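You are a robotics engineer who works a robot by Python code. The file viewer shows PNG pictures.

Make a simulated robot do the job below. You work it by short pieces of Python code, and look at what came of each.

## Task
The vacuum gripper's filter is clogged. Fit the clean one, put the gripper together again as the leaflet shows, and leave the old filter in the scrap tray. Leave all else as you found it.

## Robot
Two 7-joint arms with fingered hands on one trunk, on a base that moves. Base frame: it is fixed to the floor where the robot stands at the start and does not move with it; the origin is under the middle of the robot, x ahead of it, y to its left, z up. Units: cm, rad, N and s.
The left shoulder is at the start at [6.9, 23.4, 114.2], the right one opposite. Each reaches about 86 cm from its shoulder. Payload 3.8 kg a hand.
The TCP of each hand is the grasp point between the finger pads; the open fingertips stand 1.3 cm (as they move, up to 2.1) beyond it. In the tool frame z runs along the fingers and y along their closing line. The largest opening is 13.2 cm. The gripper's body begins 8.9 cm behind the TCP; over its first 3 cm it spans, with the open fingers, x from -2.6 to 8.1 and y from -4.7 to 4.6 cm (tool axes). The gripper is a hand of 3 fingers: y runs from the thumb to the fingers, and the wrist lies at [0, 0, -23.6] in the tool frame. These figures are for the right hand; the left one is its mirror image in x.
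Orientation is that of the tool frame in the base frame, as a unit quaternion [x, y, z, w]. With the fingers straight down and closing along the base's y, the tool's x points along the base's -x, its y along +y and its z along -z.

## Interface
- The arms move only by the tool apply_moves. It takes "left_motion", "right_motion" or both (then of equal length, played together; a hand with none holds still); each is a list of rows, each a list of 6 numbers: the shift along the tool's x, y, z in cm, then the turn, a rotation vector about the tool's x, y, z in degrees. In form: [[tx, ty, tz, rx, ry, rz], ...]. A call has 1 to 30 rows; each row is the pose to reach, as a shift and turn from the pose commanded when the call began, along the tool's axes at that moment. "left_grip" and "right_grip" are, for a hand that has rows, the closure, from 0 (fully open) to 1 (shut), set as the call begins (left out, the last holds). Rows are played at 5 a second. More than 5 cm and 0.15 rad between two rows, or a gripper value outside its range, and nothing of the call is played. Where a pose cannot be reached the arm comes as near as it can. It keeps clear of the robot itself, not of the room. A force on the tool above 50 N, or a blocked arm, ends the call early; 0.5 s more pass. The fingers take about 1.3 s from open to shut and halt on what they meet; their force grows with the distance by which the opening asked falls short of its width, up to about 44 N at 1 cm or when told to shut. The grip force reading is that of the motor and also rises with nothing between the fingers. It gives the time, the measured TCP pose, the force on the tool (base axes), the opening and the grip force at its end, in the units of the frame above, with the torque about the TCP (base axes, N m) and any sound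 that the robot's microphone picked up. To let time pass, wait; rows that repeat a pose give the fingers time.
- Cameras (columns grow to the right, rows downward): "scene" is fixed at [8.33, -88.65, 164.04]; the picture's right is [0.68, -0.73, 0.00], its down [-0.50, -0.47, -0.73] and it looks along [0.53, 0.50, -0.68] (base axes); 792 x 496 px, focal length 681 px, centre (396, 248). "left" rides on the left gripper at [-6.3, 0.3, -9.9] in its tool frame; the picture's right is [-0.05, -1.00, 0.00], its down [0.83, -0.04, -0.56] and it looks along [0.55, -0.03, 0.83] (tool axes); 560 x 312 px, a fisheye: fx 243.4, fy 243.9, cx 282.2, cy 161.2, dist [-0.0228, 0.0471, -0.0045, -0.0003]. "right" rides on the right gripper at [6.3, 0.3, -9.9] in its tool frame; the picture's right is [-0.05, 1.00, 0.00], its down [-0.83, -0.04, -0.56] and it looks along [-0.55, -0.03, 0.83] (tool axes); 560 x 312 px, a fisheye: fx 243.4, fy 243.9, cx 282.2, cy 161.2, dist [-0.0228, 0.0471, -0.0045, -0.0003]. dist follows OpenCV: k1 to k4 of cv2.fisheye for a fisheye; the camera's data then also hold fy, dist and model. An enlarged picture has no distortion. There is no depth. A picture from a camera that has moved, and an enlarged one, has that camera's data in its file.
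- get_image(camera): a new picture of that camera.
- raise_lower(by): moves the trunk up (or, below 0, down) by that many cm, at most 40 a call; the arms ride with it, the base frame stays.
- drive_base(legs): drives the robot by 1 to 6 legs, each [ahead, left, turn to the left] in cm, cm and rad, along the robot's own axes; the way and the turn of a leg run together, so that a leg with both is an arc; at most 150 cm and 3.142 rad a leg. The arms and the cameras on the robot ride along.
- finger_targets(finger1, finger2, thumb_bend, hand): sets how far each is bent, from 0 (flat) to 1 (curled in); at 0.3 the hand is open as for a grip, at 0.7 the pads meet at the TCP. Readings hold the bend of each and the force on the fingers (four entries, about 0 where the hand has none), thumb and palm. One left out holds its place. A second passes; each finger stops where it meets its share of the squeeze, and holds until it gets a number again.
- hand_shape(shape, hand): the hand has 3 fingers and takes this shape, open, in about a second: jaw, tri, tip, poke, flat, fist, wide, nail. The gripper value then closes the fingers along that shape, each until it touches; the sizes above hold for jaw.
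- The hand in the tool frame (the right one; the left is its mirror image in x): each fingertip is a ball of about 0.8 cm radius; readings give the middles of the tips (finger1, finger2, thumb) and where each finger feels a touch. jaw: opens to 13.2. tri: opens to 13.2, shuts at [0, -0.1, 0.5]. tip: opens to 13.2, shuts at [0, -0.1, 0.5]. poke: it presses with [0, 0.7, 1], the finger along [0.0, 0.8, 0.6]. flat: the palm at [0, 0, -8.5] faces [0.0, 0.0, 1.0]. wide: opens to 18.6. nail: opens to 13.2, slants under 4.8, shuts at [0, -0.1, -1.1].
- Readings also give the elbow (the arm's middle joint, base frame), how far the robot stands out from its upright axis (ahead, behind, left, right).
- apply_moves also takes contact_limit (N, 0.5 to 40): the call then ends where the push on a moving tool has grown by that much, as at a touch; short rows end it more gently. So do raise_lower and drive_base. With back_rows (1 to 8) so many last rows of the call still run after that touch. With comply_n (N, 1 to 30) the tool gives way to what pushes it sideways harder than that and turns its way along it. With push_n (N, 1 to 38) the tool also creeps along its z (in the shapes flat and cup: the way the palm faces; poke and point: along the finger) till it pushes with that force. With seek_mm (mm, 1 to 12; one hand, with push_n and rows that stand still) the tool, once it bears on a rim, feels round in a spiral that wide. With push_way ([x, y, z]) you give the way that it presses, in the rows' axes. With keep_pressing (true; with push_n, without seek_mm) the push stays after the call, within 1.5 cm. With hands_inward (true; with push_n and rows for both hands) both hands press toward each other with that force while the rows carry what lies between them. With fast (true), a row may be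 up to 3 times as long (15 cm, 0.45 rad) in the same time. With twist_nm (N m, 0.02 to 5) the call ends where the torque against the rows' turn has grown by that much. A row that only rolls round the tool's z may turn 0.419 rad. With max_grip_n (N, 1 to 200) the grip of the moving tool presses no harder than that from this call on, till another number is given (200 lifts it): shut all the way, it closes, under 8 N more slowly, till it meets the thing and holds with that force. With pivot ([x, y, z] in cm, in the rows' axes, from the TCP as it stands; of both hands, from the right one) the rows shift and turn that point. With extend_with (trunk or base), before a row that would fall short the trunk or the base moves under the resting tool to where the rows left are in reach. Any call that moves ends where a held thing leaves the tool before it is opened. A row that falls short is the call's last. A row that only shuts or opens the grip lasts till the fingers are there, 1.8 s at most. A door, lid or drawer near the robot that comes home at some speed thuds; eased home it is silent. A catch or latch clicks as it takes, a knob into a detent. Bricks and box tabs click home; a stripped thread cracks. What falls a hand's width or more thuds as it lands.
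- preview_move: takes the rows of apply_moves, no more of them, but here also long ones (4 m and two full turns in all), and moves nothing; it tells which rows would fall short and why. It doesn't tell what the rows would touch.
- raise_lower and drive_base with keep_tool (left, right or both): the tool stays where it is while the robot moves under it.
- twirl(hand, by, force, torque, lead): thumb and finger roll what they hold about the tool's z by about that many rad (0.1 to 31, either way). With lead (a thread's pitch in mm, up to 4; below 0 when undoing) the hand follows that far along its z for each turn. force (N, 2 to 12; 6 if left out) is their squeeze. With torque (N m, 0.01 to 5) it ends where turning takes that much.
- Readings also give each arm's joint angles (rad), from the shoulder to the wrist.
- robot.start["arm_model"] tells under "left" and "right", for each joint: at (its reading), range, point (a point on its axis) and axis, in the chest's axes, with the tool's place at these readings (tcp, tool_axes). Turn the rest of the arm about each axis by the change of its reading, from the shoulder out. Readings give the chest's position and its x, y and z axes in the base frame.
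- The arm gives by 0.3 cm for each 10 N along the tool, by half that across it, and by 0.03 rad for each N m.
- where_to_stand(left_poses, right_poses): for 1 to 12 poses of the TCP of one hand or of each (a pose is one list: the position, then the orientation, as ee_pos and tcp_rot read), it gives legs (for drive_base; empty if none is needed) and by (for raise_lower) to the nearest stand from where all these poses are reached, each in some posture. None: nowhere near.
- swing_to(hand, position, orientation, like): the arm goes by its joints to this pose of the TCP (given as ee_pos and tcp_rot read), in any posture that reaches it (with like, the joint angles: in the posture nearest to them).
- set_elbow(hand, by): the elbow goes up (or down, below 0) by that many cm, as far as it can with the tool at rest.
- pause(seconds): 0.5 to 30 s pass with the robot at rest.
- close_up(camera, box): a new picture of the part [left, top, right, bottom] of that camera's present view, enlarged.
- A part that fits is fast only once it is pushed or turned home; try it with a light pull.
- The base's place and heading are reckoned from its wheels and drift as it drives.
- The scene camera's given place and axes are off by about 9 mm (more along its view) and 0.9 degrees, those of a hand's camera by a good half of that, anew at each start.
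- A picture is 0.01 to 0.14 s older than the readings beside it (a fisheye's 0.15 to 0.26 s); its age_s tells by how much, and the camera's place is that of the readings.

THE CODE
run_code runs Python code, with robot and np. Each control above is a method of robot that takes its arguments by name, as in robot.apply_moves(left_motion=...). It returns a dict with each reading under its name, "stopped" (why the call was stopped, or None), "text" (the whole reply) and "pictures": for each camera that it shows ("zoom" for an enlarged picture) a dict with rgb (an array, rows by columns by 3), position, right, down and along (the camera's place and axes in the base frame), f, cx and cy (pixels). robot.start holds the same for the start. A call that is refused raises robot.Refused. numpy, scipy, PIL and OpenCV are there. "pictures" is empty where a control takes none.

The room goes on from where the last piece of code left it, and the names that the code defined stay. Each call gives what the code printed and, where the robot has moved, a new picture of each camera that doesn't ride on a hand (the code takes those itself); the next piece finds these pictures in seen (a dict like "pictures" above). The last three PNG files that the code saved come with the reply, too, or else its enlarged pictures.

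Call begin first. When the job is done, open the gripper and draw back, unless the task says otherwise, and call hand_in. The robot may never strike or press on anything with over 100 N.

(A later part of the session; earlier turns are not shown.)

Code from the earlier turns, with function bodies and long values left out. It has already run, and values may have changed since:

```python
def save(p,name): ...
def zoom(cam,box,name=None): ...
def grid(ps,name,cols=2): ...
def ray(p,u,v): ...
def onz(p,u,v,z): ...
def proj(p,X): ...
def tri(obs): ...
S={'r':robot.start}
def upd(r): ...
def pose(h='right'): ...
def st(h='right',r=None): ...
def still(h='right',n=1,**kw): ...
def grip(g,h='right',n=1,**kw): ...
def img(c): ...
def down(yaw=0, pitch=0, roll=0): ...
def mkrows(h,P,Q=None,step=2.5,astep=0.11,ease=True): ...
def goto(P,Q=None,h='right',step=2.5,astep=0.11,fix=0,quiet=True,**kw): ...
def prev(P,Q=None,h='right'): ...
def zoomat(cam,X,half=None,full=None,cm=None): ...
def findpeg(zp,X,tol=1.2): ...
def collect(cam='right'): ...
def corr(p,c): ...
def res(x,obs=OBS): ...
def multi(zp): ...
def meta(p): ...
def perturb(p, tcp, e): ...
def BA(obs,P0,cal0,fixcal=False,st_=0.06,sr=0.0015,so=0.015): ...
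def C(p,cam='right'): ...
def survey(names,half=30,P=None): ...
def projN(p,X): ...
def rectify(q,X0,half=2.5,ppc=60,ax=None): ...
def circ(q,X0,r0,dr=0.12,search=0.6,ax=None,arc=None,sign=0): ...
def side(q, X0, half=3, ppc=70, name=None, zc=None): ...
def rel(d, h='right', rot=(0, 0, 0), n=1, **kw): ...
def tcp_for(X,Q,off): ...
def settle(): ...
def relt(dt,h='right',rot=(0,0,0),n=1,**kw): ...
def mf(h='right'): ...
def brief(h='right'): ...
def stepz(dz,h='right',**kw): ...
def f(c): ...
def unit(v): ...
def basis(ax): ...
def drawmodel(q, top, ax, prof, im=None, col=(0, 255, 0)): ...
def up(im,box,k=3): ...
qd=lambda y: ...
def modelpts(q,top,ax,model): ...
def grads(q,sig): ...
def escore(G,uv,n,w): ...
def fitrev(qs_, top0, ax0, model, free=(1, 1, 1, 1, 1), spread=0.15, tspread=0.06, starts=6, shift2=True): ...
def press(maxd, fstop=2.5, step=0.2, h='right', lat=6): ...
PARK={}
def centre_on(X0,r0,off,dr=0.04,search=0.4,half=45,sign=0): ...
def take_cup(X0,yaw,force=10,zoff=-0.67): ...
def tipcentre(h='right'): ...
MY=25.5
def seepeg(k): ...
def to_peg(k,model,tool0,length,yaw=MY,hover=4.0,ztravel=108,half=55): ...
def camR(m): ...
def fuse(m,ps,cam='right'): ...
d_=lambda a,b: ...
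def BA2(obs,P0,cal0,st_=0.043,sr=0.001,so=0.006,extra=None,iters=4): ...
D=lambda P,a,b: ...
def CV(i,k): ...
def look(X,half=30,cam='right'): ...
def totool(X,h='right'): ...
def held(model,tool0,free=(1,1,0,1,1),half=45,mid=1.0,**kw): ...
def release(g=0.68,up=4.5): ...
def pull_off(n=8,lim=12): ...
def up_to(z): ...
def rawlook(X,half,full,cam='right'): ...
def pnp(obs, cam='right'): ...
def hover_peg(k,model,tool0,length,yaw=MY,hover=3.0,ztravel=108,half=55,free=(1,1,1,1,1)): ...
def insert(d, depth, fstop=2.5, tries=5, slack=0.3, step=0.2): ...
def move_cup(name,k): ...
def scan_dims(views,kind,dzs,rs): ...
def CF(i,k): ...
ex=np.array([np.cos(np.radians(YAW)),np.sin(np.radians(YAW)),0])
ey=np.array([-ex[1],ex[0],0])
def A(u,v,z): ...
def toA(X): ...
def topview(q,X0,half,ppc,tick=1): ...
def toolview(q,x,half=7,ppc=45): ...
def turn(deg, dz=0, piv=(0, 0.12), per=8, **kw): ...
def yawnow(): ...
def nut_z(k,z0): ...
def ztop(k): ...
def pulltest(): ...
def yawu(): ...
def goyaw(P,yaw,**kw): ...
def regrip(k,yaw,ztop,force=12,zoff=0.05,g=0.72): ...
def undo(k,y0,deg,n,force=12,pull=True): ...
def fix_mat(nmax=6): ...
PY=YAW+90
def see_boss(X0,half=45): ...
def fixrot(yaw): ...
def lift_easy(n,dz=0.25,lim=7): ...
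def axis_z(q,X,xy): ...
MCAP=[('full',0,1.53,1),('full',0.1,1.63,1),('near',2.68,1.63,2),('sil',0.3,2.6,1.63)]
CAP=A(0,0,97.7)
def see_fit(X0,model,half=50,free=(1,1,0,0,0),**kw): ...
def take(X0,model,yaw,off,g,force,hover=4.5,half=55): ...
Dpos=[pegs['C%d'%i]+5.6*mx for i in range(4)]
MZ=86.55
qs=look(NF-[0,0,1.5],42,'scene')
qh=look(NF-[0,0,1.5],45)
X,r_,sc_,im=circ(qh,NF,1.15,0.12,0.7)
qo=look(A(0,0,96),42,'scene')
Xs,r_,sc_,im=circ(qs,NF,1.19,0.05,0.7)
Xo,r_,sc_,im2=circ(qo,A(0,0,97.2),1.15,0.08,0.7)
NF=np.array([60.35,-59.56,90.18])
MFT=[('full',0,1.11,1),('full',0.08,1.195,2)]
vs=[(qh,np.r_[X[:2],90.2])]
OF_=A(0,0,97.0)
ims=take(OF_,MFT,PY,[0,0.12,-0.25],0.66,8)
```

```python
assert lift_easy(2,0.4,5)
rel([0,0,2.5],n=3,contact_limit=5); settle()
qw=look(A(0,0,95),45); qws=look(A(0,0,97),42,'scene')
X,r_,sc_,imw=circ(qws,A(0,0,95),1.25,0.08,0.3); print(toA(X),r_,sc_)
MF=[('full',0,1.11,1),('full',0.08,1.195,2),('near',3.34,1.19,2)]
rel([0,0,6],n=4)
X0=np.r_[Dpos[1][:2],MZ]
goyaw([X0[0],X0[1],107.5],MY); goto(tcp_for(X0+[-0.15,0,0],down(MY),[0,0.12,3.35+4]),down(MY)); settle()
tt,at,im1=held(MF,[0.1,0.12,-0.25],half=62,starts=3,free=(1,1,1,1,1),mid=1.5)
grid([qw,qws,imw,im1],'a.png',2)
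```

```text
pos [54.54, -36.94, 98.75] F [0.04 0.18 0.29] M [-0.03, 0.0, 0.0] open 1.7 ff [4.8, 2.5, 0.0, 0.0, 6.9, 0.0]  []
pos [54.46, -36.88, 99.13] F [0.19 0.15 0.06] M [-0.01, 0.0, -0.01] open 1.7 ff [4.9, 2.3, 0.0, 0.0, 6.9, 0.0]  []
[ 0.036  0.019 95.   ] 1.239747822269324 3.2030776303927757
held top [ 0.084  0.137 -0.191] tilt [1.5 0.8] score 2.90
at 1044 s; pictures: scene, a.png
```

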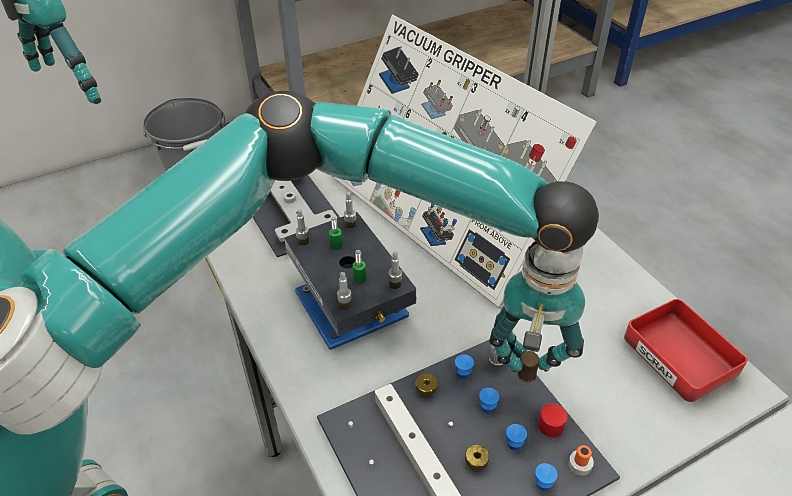

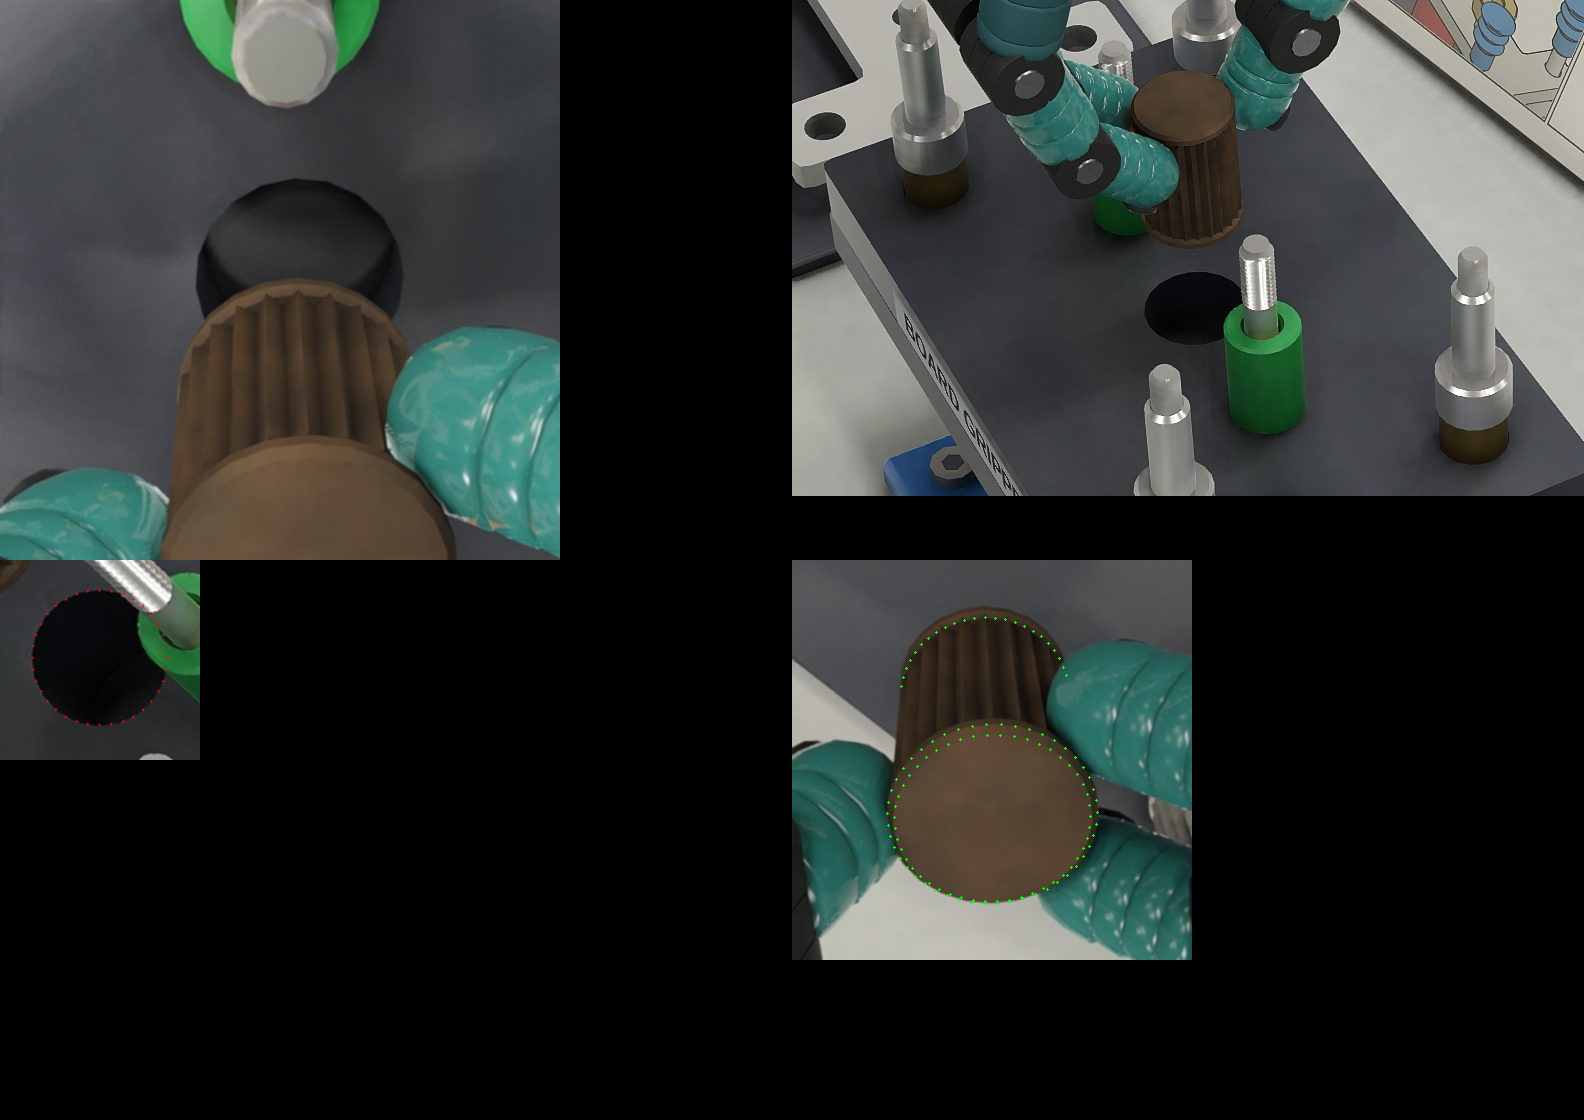

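```python
relt([0,0,3.4],n=4,contact_limit=3); press(1.4,fstop=1.0,step=0.15)
release(0.68,up=5.5); PARK['old']=np.r_[pose()[0][:2],90.18]
i0=look(X0+[0,0,2],42,'scene')
goto(tcp_for(NF,down(MY),[0,0.12,4.6]),down(MY))
ims=take(NF,MF,MY,[0,0.12,-0.25],0.66,8)
assert lift_easy(2,0.4,5)
rel([0,0,4],n=3); settle()
tt,at,im1=held(MF,[0.0,0.12,-0.25],half=62,starts=3,free=(1,1,1,1,1),mid=1.5)
grid([i0,ims[1],im1,look(NF+[0,0,2],42,'scene')],'a.png',2)
```

```text
pos [58.26, -65.4, 90.19] F [ 0.25 -0.06  0.  ] M [0.0, -0.01, -0.04] open 1.68 ff [5.0, 2.3, 0.0, 0.0, 6.8, 0.1]  []
pos [58.22, -65.37, 90.01] F [-0.23 -0.37  0.18] M [-0.02, -0.03, 0.05] open 1.68 ff [5.0, 2.3, 0.0, 0.0, 6.7, 0.1]  []
pos [58.23, -65.33, 90.11] F [-0.29  0.15  0.07] M [-0.01, -0.01, -0.04] open 1.68 ff [5.1, 2.3, 0.0, 0.2, 6.6, 0.0]  []
pos [58.19, -65.38, 89.83] F [0.41 0.43 2.1 ] M [0.02, 0.05, -0.02] open 1.69 ff [5.1, 2.4, 0.0, 0.0, 7.2, 0.0]  []
pos [58.11, -65.49, 89.83] F [ 0.12 -0.25  0.01] M [0.0, 0.04, 0.01] open 4.22 ff [0.0, 0.0, 0.0, 0.0, 0.1, 0.0]  []
[-0.052  0.004  0.   ] 4.19 [0.136 0.136 4.487]
[-0.024 -0.028  0.   ] 4.34 [-0.009  0.057  0.803]
pos [60.24, -59.61, 90.0] F [-0.15  0.07  0.02] M [0.02, 0.0, 0.0] open 1.71 ff [3.5, 3.0, 0.0, 0.1, 7.0, 0.0]  []
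(array([-0.065,  0.224]), np.float64(0.9864163220907245)) [[0.83, 1.07, 0.53], [-0.83, 1.08, 0.47], [-0.08, -1.01, 0.44]]
pos [60.41, -59.58, 90.17] F [-0.05  0.45 -0.08] M [0.01, -0.02, 0.0] open 1.71 ff [3.6, 3.1, 0.1, 0.1, 6.9, 0.0]  []
pos [60.48, -59.59, 90.8] F [ 0.15  0.01 -0.07] M [0.01, 0.01, 0.02] open 1.71 ff [3.6, 3.1, 0.1, 0.0, 6.8, 0.0]  []
held top [-0.042  0.252 -0.215] tilt [-0.5  1.6] score 3.41
at 1068 s; pictures: scene, a.png
```

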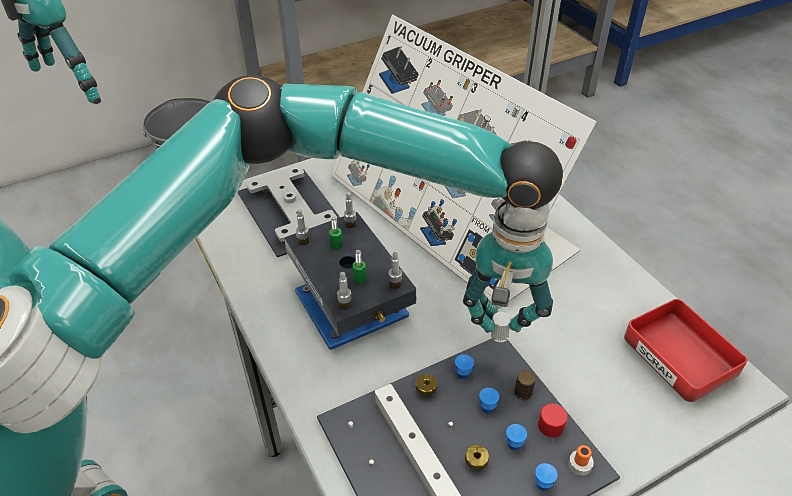

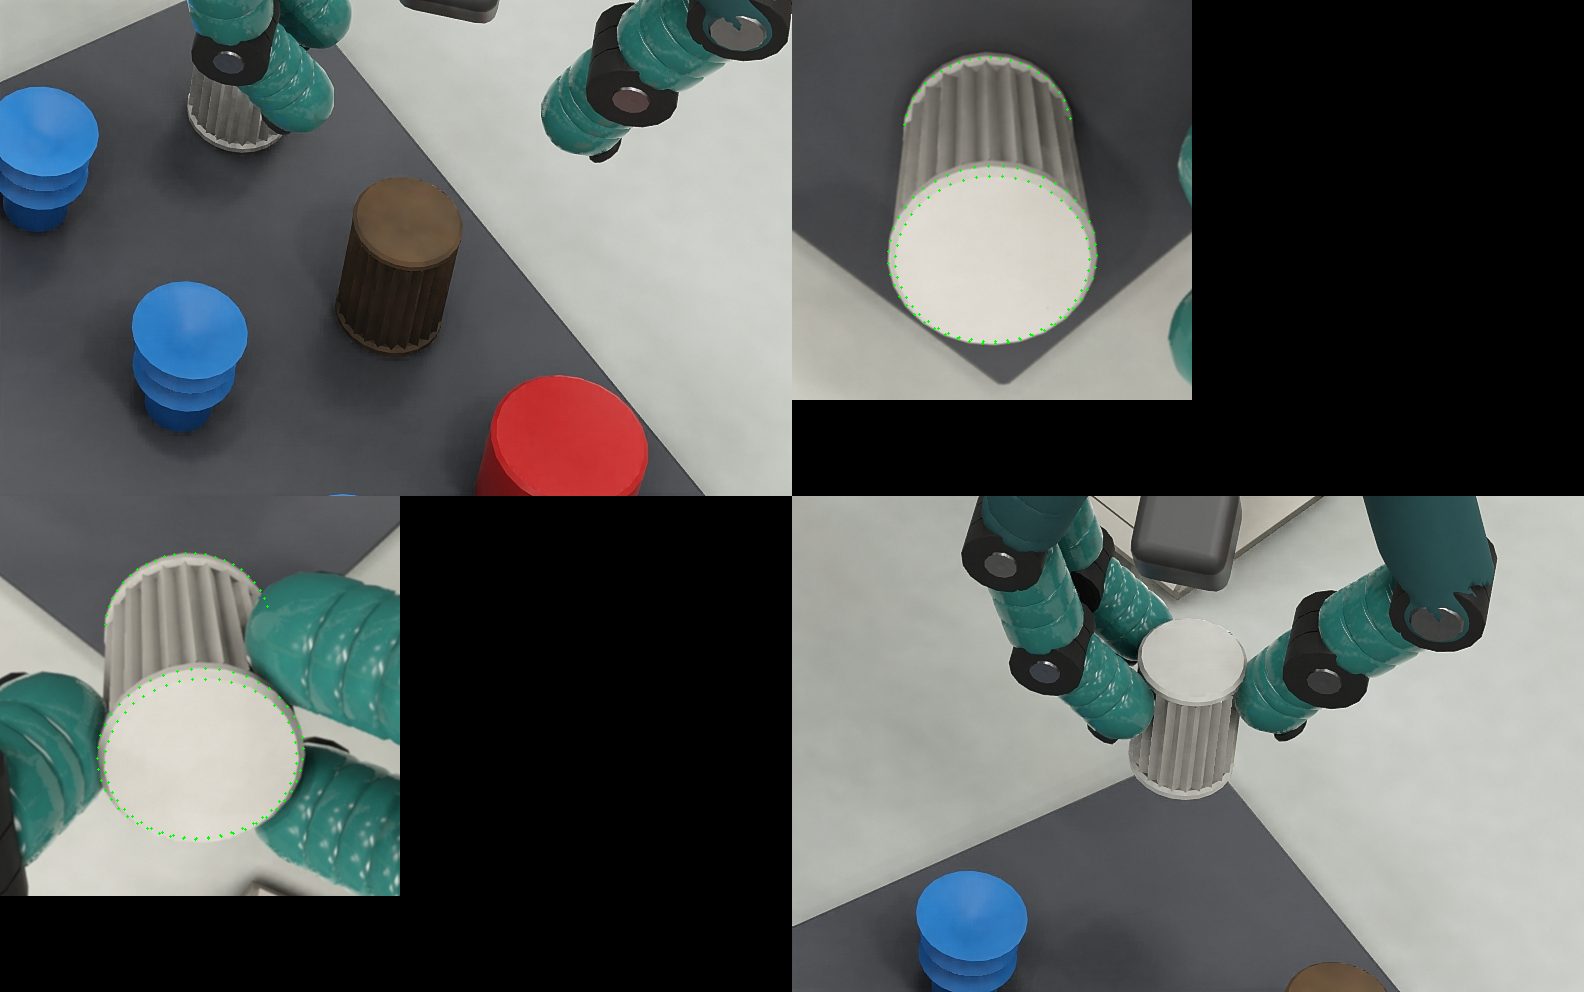

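```python
MF=[('full',0,1.13,0.7),('far',0.07,1.195,2),('near',0.25,1.195,1),('near',3.52,1.195,2),('sil',0.3,3.4,1.19,0.7)]
WELL=A(0,0,95.0)
up_to(108); goyaw(A(0,0,108),PY); goto(A(0,0,102.3)+[-0.05,0,0],down(PY)); settle()
tt,at,im1=held(MF,[0.0,0.2,-0.2],half=62,starts=3,free=(1,1,1,1,1),mid=1.5); print('foot',tt-3.6*at)
def see_well():
    q=look(WELL,40); top,ax,sc_,sh,ims=fitrev([q],WELL,[0,0,1],[('near',0,1.24)],free=(1,1,0,0,0),starts=3); return top,sc_,ims[0]
ft,_,im2=held([('near',0,1.195)],[0,0.15,3.34],half=45,mid=0,starts=3,free=(1,1,0,0,0))
w,sc_,im3=see_well(); print(w-WELL,sc_,totool(w)-ft)
grid([im1,im2,im3],'a.png',3)
```

```text
held top [-0.104  0.179 -0.212] tilt [-0.5 -0.1] score 4.41
foot [-0.074  0.186  3.388]
held top [-0.092  0.185  3.34 ] tilt [0. 0.] score 5.93
[-0.106  0.087  0.   ] 3.2609947234889916 [ 0.046 -0.224  4.026]
at 1074 s; pictures: scene, a.png
```

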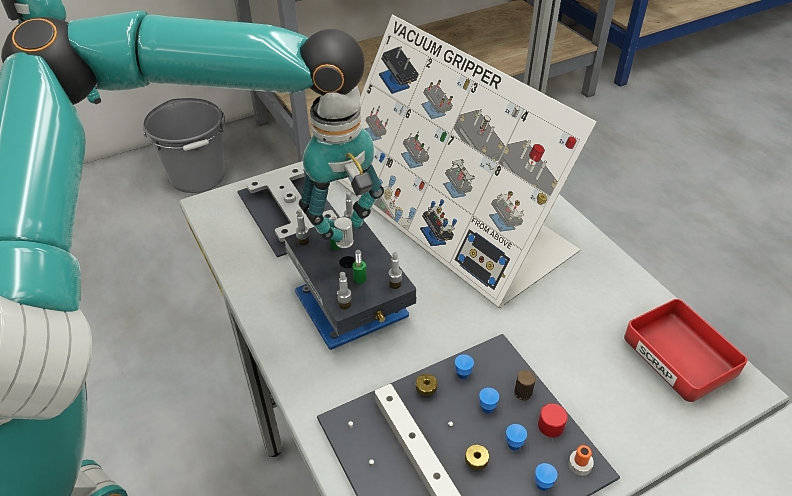

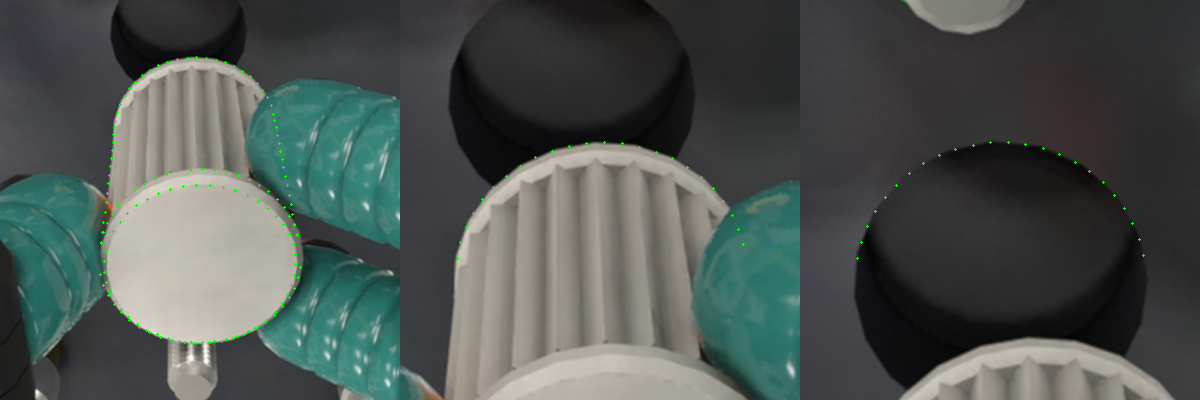

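```python
foot=np.array([ft[0],ft[1],3.41])
d=totool(w)-foot; relt(d-[0,0,1.6],n=3,contact_limit=3)
for it in range(3):
    settle(); w,sc_,im3=see_well(); d=totool(w)-foot; print(w-WELL,'%.2f'%sc_,d)
    if np.hypot(*d[:2])<0.06 or it==2: break
    relt([d[0],d[1],0])
assert np.hypot(*d[:2])<0.2
ok=insert(d,1.6,fstop=2.5,tries=3,slack=0.35,step=0.25); print(ok)
grid([im3,look(A(0,0,96),55),look(A(0,0,97),42,'scene')],'a.png',2)
```

```text
[-0.092  0.045  0.   ] 3.48 [ 0.075 -0.06   1.581]
[-0.054  0.007  0.   ] 3.38 [-0.098 -0.007  1.673]
[-0.02   0.097  0.   ] 3.70 [0.011 0.039 1.605]
pos [54.38, -37.07, 98.58] F [ 0.04 -0.02 -0.22] M [0.02, 0.03, -0.04] open 1.64 ff [3.8, 3.2, 0.0, 0.0, 6.7, 0.1]  []
pos [54.39, -37.02, 98.19] F [-0.07 -0.06 -0.04] M [0.03, 0.01, -0.03] open 1.66 ff [4.1, 3.6, 0.1, 0.1, 7.6, 0.0]  []
pos [54.54, -37.06, 98.12] F [-0.08  0.15  0.19] M [-0.01, 0.06, 0.01] open 1.73 ff [4.3, 4.1, 0.0, 0.1, 7.8, 0.1]  []
pos [54.58, -37.1, 97.77] F [-0.25  0.39 -0.01] M [0.01, 0.02, 0.03] open 1.73 ff [4.3, 4.0, 0.0, 0.1, 7.7, 0.1]  []
pos [54.46, -36.97, 97.51] F [ 0.15  0.27 -0.16] M [0.0, -0.01, 0.03] open 1.73 ff [4.3, 4.0, 0.0, 0.0, 7.7, 0.1]  []
pos [54.42, -37.09, 97.16] F [-0.09 -0.34  0.18] M [-0.02, 0.0, -0.01] open 1.73 ff [4.3, 4.0, 0.0, 0.0, 7.7, 0.0]  []
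pos [54.54, -37.08, 97.0] F [-0.36  0.17 -0.24] M [0.05, -0.01, 0.0] open 1.73 ff [4.0, 3.7, 0.0, 0.1, 7.2, 0.0]  []
pos [54.45, -37.02, 96.8] F [0.33 0.69 0.22] M [-0.02, 0.01, 0.0] open 1.6 ff [3.9, 3.7, 0.0, 0.0, 7.0, 0.1]  []
pos [54.49, -37.05, 96.67] F [0.1  0.02 3.9 ] M [0.02, 0.05, 0.0] open 1.6 ff [4.2, 3.9, 0.0, 0.0, 7.5, 0.0]  []
went in 1.74 of 1.60
True
at 1089 s; pictures: scene, a.png
```

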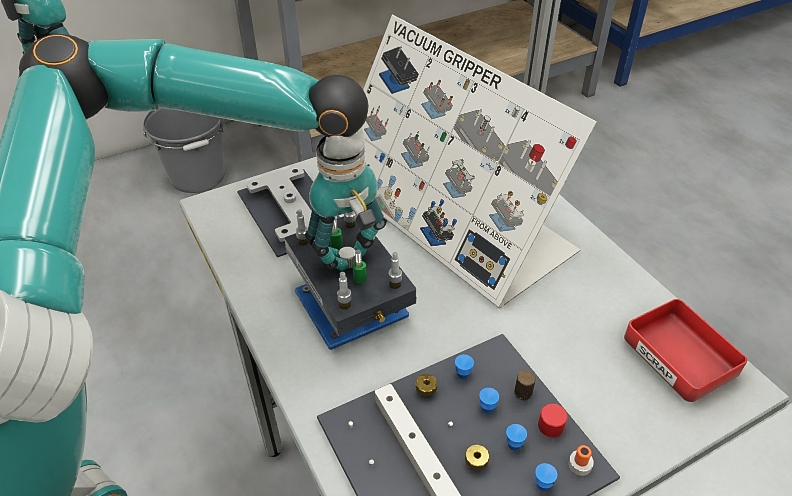

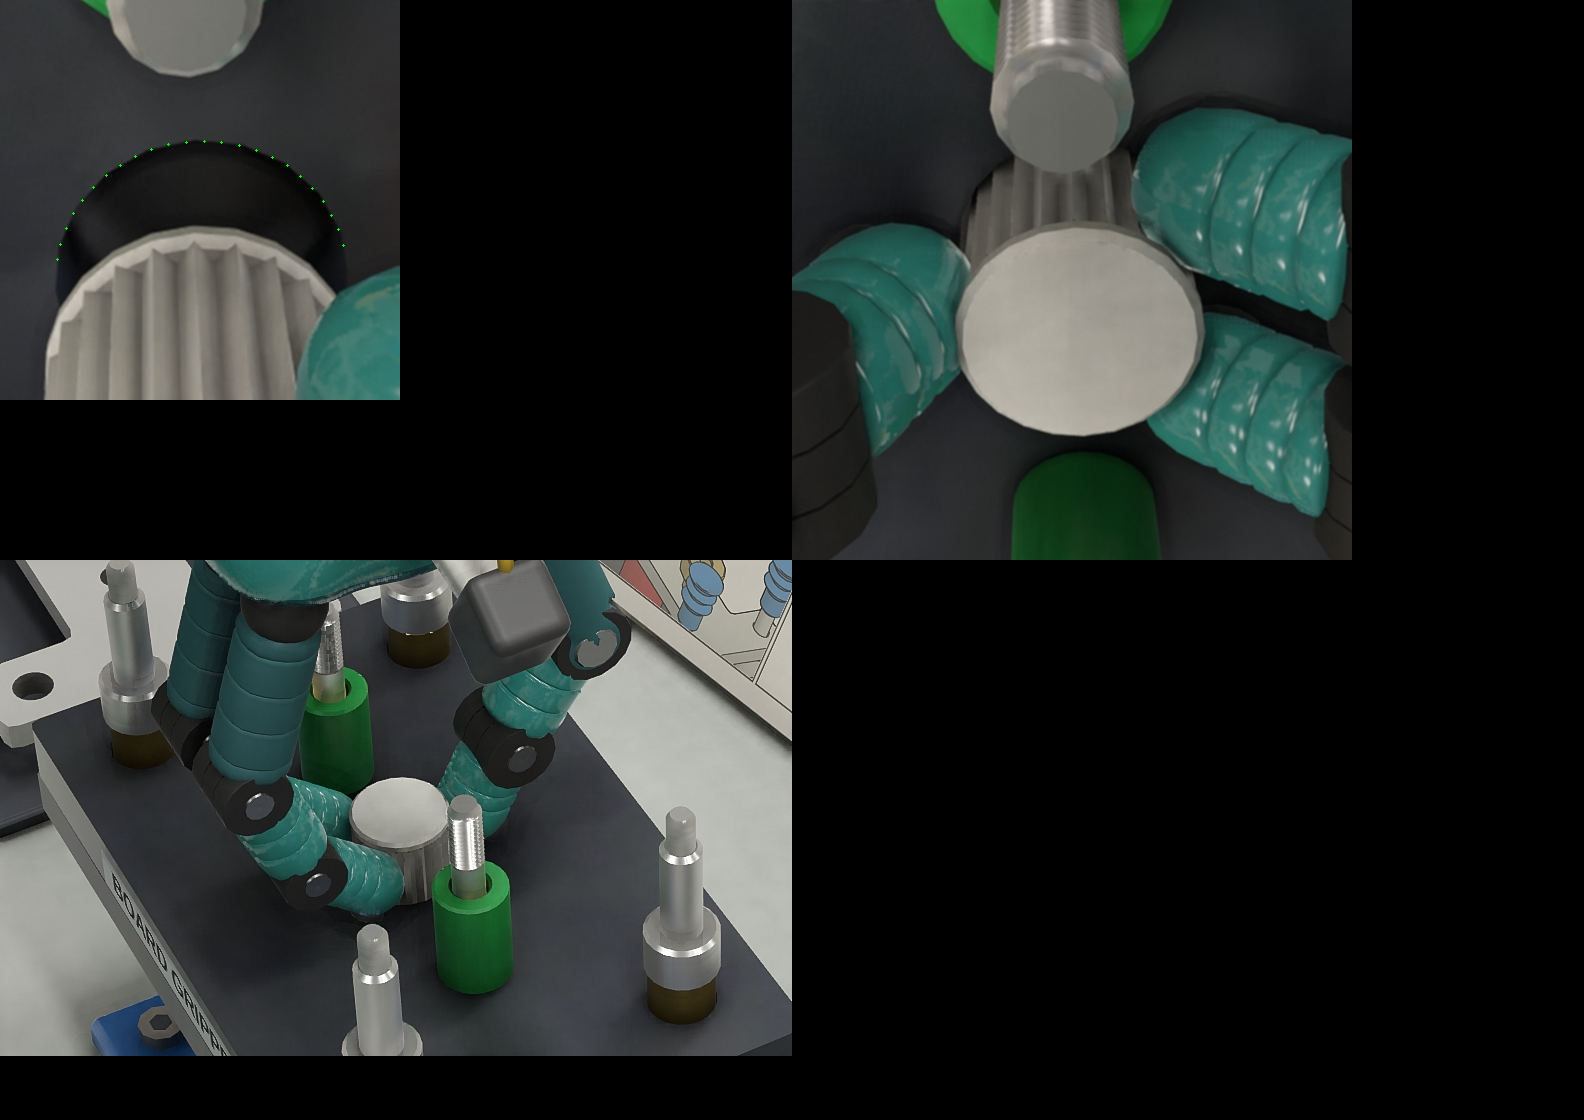

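```python
stepz(0.1); release(0.68,up=5); up_to(107); settle()
qo2=look(A(0,0,96),42,'scene')
Xo,r_,sc_,im2=circ(qo2,A(0,0,96.92),1.19,0.03,0.4); print('filter top',axis_z(qo2,Xo,A(0,0,0)),r_,sc_,'(old 96.92)')
X0=PARK['cap']+down(MY).apply([0,0.15,0])
goyaw([X0[0],X0[1],107],MY)
ims=take(X0,MCAP,MY,[0,0.12,-0.35],0.6,10)
assert lift_easy(2,0.4,5)
up_to(107); goyaw(A(0,0,107),PY); goto(A(0,0,103.0)+[-0.05,0,0],down(PY)); settle()
tt,at,im1=held(MCAP,[0,0.12,-0.35],half=62,starts=3,free=(1,1,1,1,1)); foot=tt-2.7*at; print(foot)
FT=A(0,0,96.98)
def see_filter():
    q=look(FT,40); top,ax,sc_,sh,ims=fitrev([q],FT,[0,0,1],[('near',0,1.13,0.7),('near',0.25,1.195,1)],free=(1,1,0,0,0),starts=3); return top,sc_,ims[0]
w,sc_,im3=see_filter(); print(w-FT,sc_,totool(w)-foot)
grid([qo2,ims[1],im1,im3],'a.png',2)
```

```text
pos [54.49, -37.05, 96.69] F [-0.26 -0.2   2.75] M [-0.01, 0.02, 0.0] open 1.6 ff [4.2, 3.7, 0.1, 0.0, 7.4, 0.0]  []
pos [54.36, -37.01, 96.63] F [-0.22  0.    0.11] M [-0.03, 0.03, -0.03] open 4.2 ff [0.1, 0.0, 0.0, 0.0, 0.0, 0.0]  []
filter top (np.float64(96.90868416851008), np.float64(0.018440186677879857)) 1.1999656997166475 5.678869480044773 (old 96.92)
[ 0.096 -0.068  0.   ] 3.06 [-0.009 -0.157  4.666]
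[ 0.053 -0.14   0.   ] 2.91 [0.047 0.02  0.736]
pos [56.14, -70.73, 89.1] F [ 0.02 -0.27  0.07] M [-0.03, 0.0, 0.02] open 2.47 ff [5.3, 4.3, 0.0, 0.1, 9.6, 0.0]  []
(array([-0.025,  0.267]), np.float64(1.3991453018045015)) [[0.84, 1.6, 0.39], [-0.95, 1.57, 0.38], [0.01, -1.25, 0.38]]
pos [56.1, -70.9, 89.48] F [0.06 0.29 0.06] M [-0.01, 0.01, 0.01] open 2.47 ff [5.4, 4.4, 0.0, 0.0, 9.6, 0.0]  []
pos [56.13, -70.88, 89.78] F [ 0.03  0.23 -0.18] M [-0.04, 0.0, 0.04] open 2.47 ff [5.3, 4.3, 0.0, 0.1, 9.6, 0.0]  []
held top [-0.002  0.256 -0.41 ] tilt [ 1.6 -0.2] score 3.32
[-0.079  0.267  2.289]
[-0.146  0.048  0.   ] 3.5010910114956904 [-0.012 -0.202  3.722]
at 1116 s; pictures: scene, a.png
```

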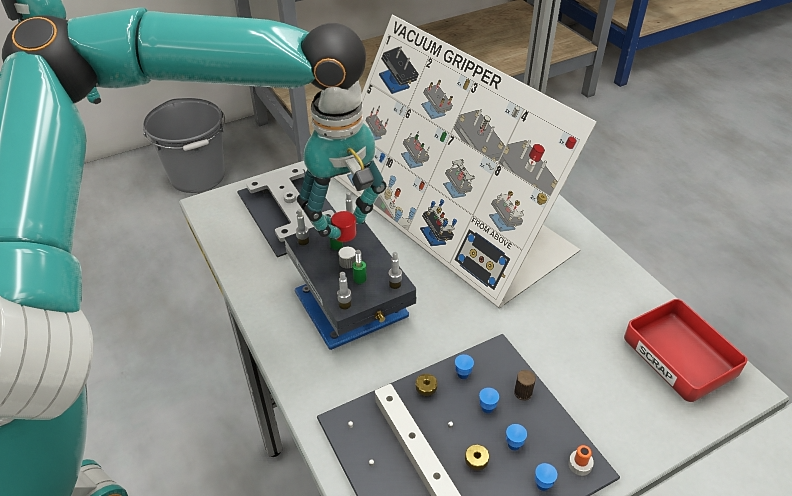

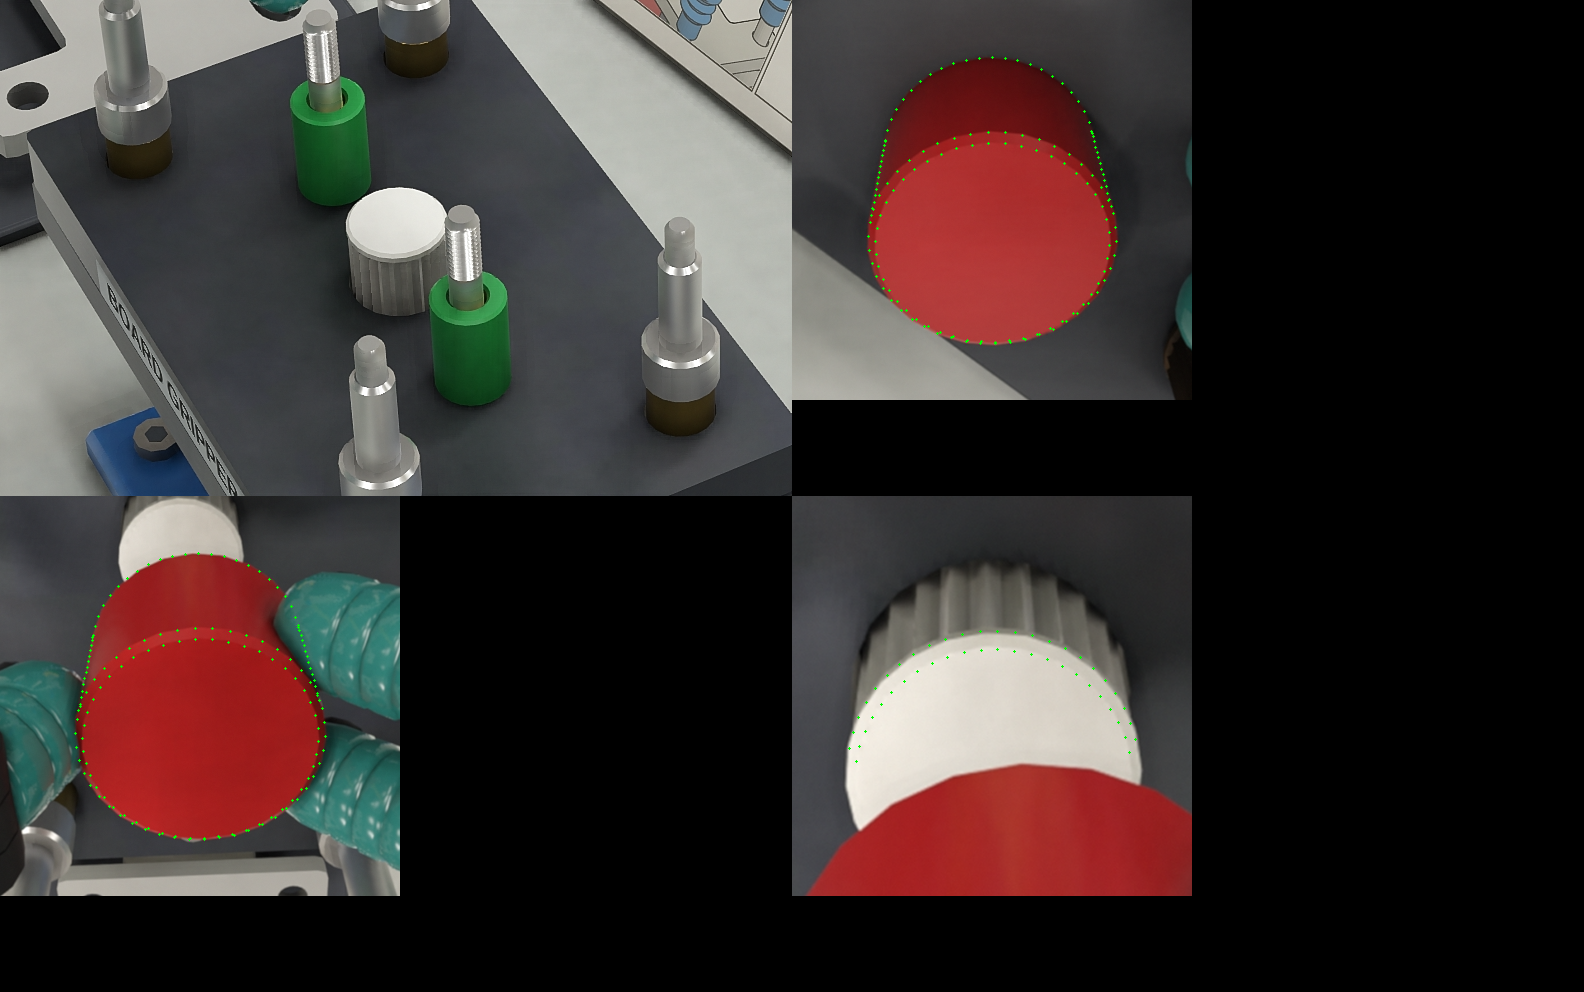

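```python
d=totool(w)-foot; relt(d-[0,0,2.8],n=2,contact_limit=3)
for it in range(3):
    settle(); w,sc_,im3=see_filter(); d=totool(w)-foot; w2,sc2,im4=see_well(); d2=totool(w2)-foot; print(w-FT,'%.2f'%sc_,d,d2)
    if np.hypot(*d[:2])<0.07 or it==2: break
    relt([d[0],d[1],0])
assert np.hypot(*d[:2])<0.2
ok=insert(d,1.98,fstop=2.5,tries=3,slack=0.35,step=0.25); print(ok)
grid([im3,im4,look(A(0,0,97),42,'scene')],'a.png',2)
```

```text
[-0.071  0.093  0.   ] 3.36 [0.055 0.022 2.883] [-0.038  0.044  4.863]
pos [54.51, -37.09, 99.39] F [ 0.28 -0.31 -0.11] M [-0.01, 0.02, -0.03] open 2.48 ff [5.0, 4.6, 0.0, 0.0, 9.1, 0.0]  []
pos [54.54, -37.04, 99.11] F [-0.1  -0.32 -0.18] M [-0.02, 0.0, 0.03] open 2.48 ff [5.0, 4.6, 0.1, 0.0, 9.0, 0.1]  []
pos [54.63, -37.07, 98.81] F [ 0.08 -0.25 -0.3 ] M [-0.02, -0.02, 0.05] open 2.48 ff [5.0, 4.5, 0.0, 0.0, 9.0, 0.0]  []
pos [54.6, -37.1, 98.49] F [ 0.22 -0.05  0.23] M [-0.02, 0.03, 0.0] open 2.48 ff [5.0, 4.5, 0.0, 0.0, 9.0, 0.1]  []
pos [54.63, -37.14, 98.18] F [ 0.57 -0.2  -0.23] M [0.02, 0.02, 0.03] open 2.48 ff [5.0, 4.4, 0.0, 0.0, 9.1, 0.1]  []
pos [54.64, -37.07, 98.05] F [0.03 0.16 0.09] M [-0.05, 0.02, 0.01] open 2.49 ff [5.8, 4.2, 0.0, 0.0, 9.4, 0.1]  []
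pos [54.63, -36.97, 97.88] F [ 0.38  0.26 -0.27] M [-0.02, -0.01, 0.0] open 2.53 ff [6.0, 4.1, 0.0, 0.1, 9.4, 0.0]  []
pos [54.75, -36.99, 97.51] F [-0.02 -0.04  0.09] M [0.03, 0.0, -0.01] open 2.53 ff [6.0, 4.1, 0.0, 0.0, 9.5, 0.0]  []
pos [54.67, -36.99, 97.3] F [ 0.2  -0.01  0.6 ] M [-0.01, -0.03, -0.02] open 2.53 ff [6.0, 4.1, 0.0, 0.1, 9.6, 0.0]  []
pos [54.78, -36.94, 97.27] F [ 0.46 -0.47  5.14] M [-0.02, -0.04, 0.0] open 2.52 ff [5.6, 4.2, 0.1, 0.1, 10.1, 0.0]  []
went in 2.00 of 1.98
True
at 1129 s; pictures: scene, a.png
```

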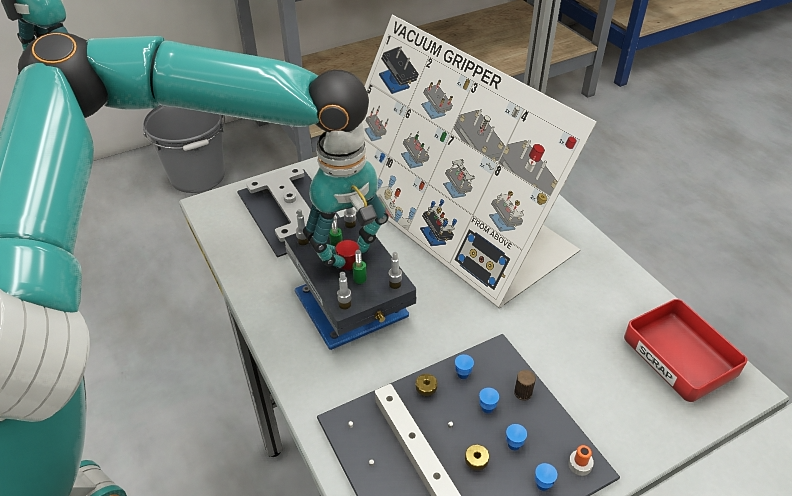

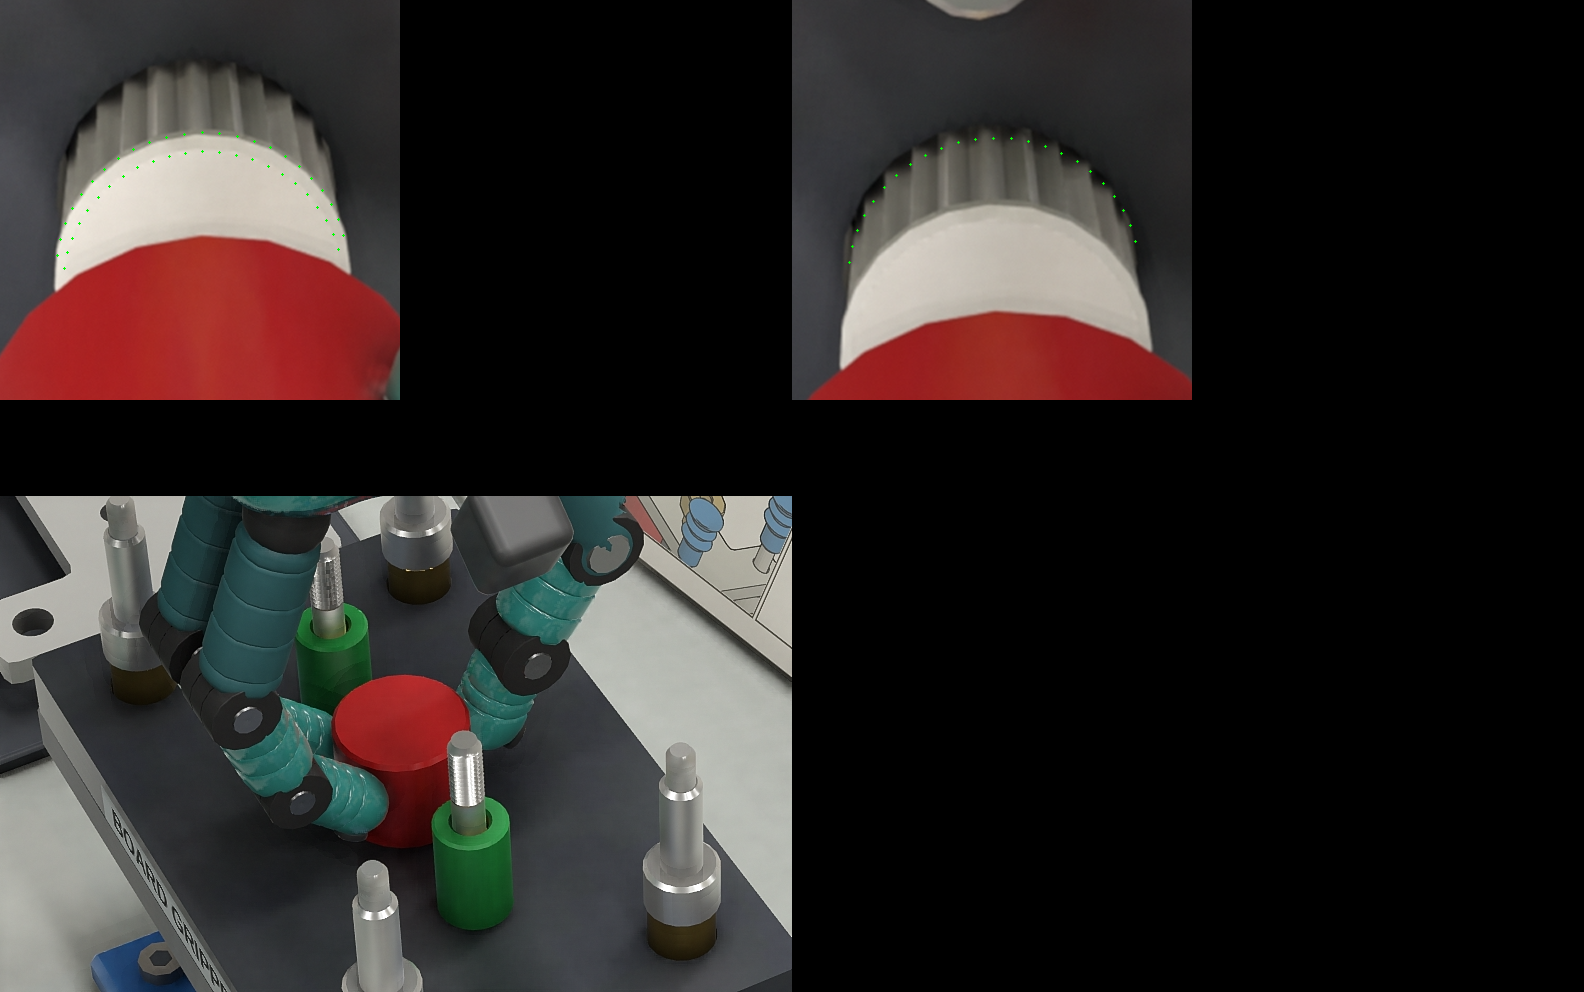

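```python
stepz(0.12); release(0.6,up=5); up_to(107); settle()
qs2=look(A(0,0,97),42,'scene')
top,ax,sc_,sh,ims0=fitrev([qs2],CAP,[0,0,1],MCAP,free=(1,1,0,0,0),starts=3); print(toA(top),sc_,'(before 0.025 0.067)')
top,sc_,im=see_fit(CAP,MCAP); print(toA(top),sc_)
grid([qs2,ims0[0],im],'a.png',3)
```

```text
pos [54.79, -36.95, 97.3] F [-0.16 -0.35  3.09] M [-0.03, -0.04, 0.01] open 2.51 ff [5.5, 4.5, 0.0, 0.1, 9.6, 0.1]  []
pos [54.62, -37.15, 97.34] F [ 0.06 -0.03  0.55] M [-0.02, 0.03, 0.0] open 5.25 ff [0.0, 0.0, 0.0, 0.1, 0.0, 0.0]  []
[ 0.145  0.11  97.7  ] 3.1888311427323073 (before 0.025 0.067)
[ 0.001  0.032 97.7  ] 3.040026472473689
at 1136 s; pictures: scene
```

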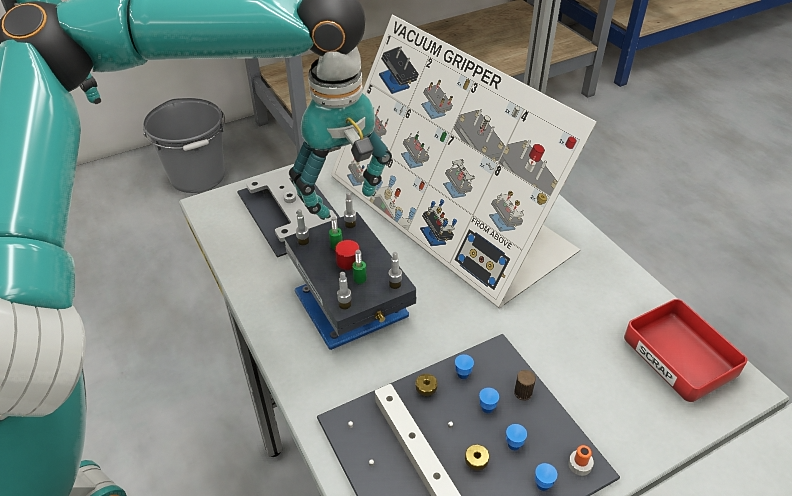

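```python
def cap_uv():
    q=look(A(0,0,97),42,'scene'); top,ax,sc_,sh,im=fitrev([q],CAP,[0,0,1],MCAP[:2],free=(1,1,0,0,0),starts=3); return toA(top)[:2]-[0.025,0.05],im[0]
ims=take(A(0.12,0.04,97.7),MCAP,PY,[0,0.15,-0.35],0.6,6)
for it in range(4):
    e,im=cap_uv(); print('off',e,mf())
    if np.hypot(*e)<0.04: break
    rel(-(e[0]*ex+e[1]*ey)); settle()
press(0.6,fstop=1.0,step=0.1)
release(0.6,up=5); up_to(107); settle(); e,im=cap_uv(); print('off',e)
grid([look(A(0,0,97),42,'scene'),im],'a.png',2)
```

```text
[-0.012  0.028  0.   ] 2.70 [0.156 0.074 4.495]
[-0.029  0.066  0.   ] 3.28 [-0.041  0.069  0.797]
pos [54.59, -36.99, 97.42] F [-0.05  0.32 -0.03] M [-0.01, 0.0, 0.0] open 2.45 ff [3.5, 2.3, 0.0, 0.0, 5.7, 0.0]  []
(array([-0.006,  0.274]), np.float64(1.514034492398624)) [[0.88, 1.67, 0.48], [-0.92, 1.58, 0.45], [0.02, -1.26, 0.38]]
off [-0.066  0.111] [-0.05  0.32 -0.03]
off [-0.03  -0.036] [0.11 0.2  1.17]
off [-0.027 -0.045] [0.48 0.28 1.16]
off [-0.002  0.047] [-0.25 -0.58  0.62]
pos [54.69, -37.12, 97.4] F [-0.11  0.18  1.65] M [-0.03, 0.0, -0.04] open 2.48 ff [2.9, 3.3, 0.0, 0.1, 5.9, 0.1]  []
pos [54.69, -37.11, 97.33] F [-0.07 -0.01 -0.28] M [0.02, -0.04, 0.0] open 5.13 ff [0.0, 0.0, 0.0, 0.0, 0.0, 0.0]  []
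off [ 0.114 -0.004]
at 1155 s; pictures: scene, a.png
```

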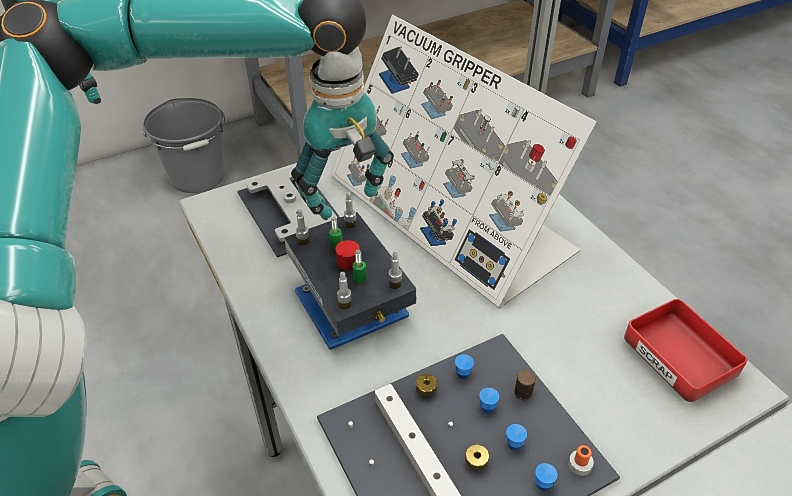

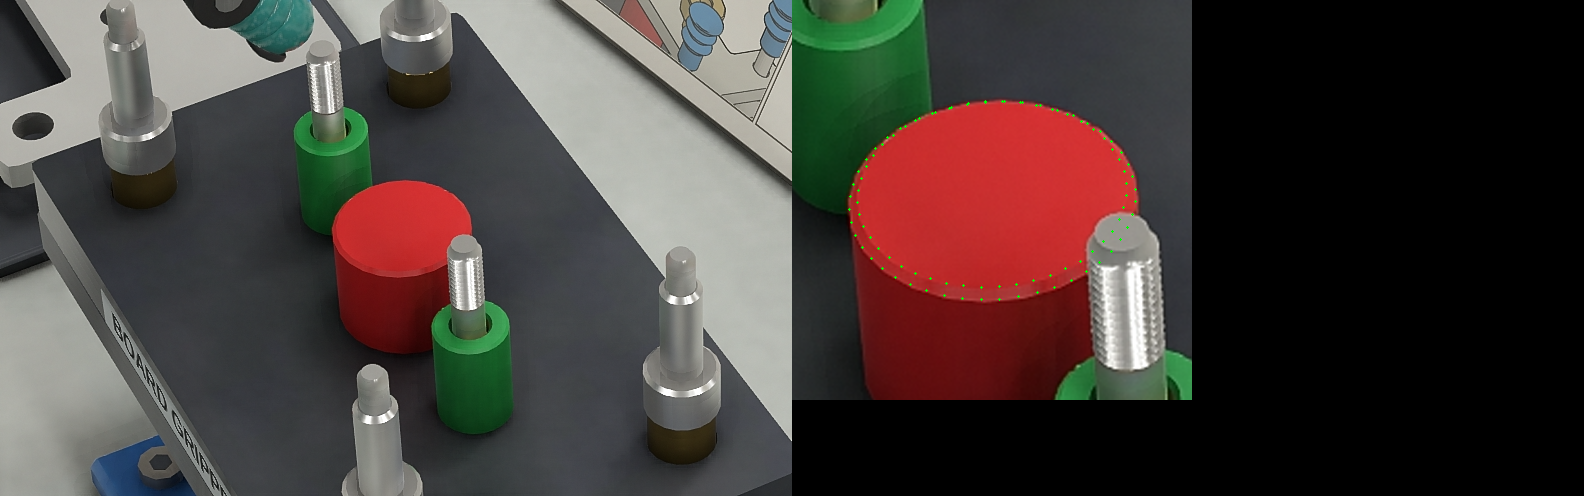

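```python
ims=take(A(0.12,0.0,97.7),MCAP,PY,[0,0.0,-0.35],0.6,5)
print(S['r']['right_fingertips'])
for it in range(4):
    e,im=cap_uv(); print('off',e,mf()); e=e-[-0.07,0]
    if np.hypot(*e)<0.05: break
    rel(-(e[0]*ex+e[1]*ey)); settle()
if mf()[2]<0.8: press(0.6,fstop=1.0,step=0.1)
e,im=cap_uv(); print('off before release',e)
release(0.6,up=5); up_to(107); settle(); e,im=cap_uv(); print('off',e)
grid([look(A(0,0,97),42,'scene'),im],'a.png',2)
```

```text
[-0.046  0.062  0.   ] 2.90 [0.045 0.104 4.515]
[-0.115  0.062  0.   ] 3.01 [ 0.009 -0.008  0.816]
pos [54.42, -36.94, 97.32] F [ 0.14 -0.13  0.1 ] M [0.0, 0.01, 0.0] open 2.35 ff [3.2, 2.1, 0.0, 0.0, 5.6, 0.0]  []
(array([0.034, 0.286]), np.float64(1.4864507653400565)) [[0.93, 1.56, 0.49], [-0.92, 1.6, 0.52], [0.05, -1.3, 0.35]]
[[1.27, 2.21, 0.6], [-1.17, 2.23, 0.49], [0.01, -2.0, 0.37]]
off [-0.195  0.017] [ 0.14 -0.13  0.1 ]
off [-0.057 -0.011] [-0.16  0.36  0.13]
pos [54.62, -37.02, 97.44] F [0.11 0.38 1.62] M [0.01, 0.02, 0.0] open 2.34 ff [3.2, 2.5, 0.1, 0.1, 5.9, 0.0]  []
off before release [-0.055 -0.038]
pos [54.43, -37.11, 97.25] F [ 0.   -0.14 -0.16] M [0.01, 0.0, 0.04] open 5.25 ff [0.0, 0.0, 0.0, 0.0, 0.0, 0.2]  []
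off [-0.041 -0.051]
at 1171 s; pictures: scene, a.png
```

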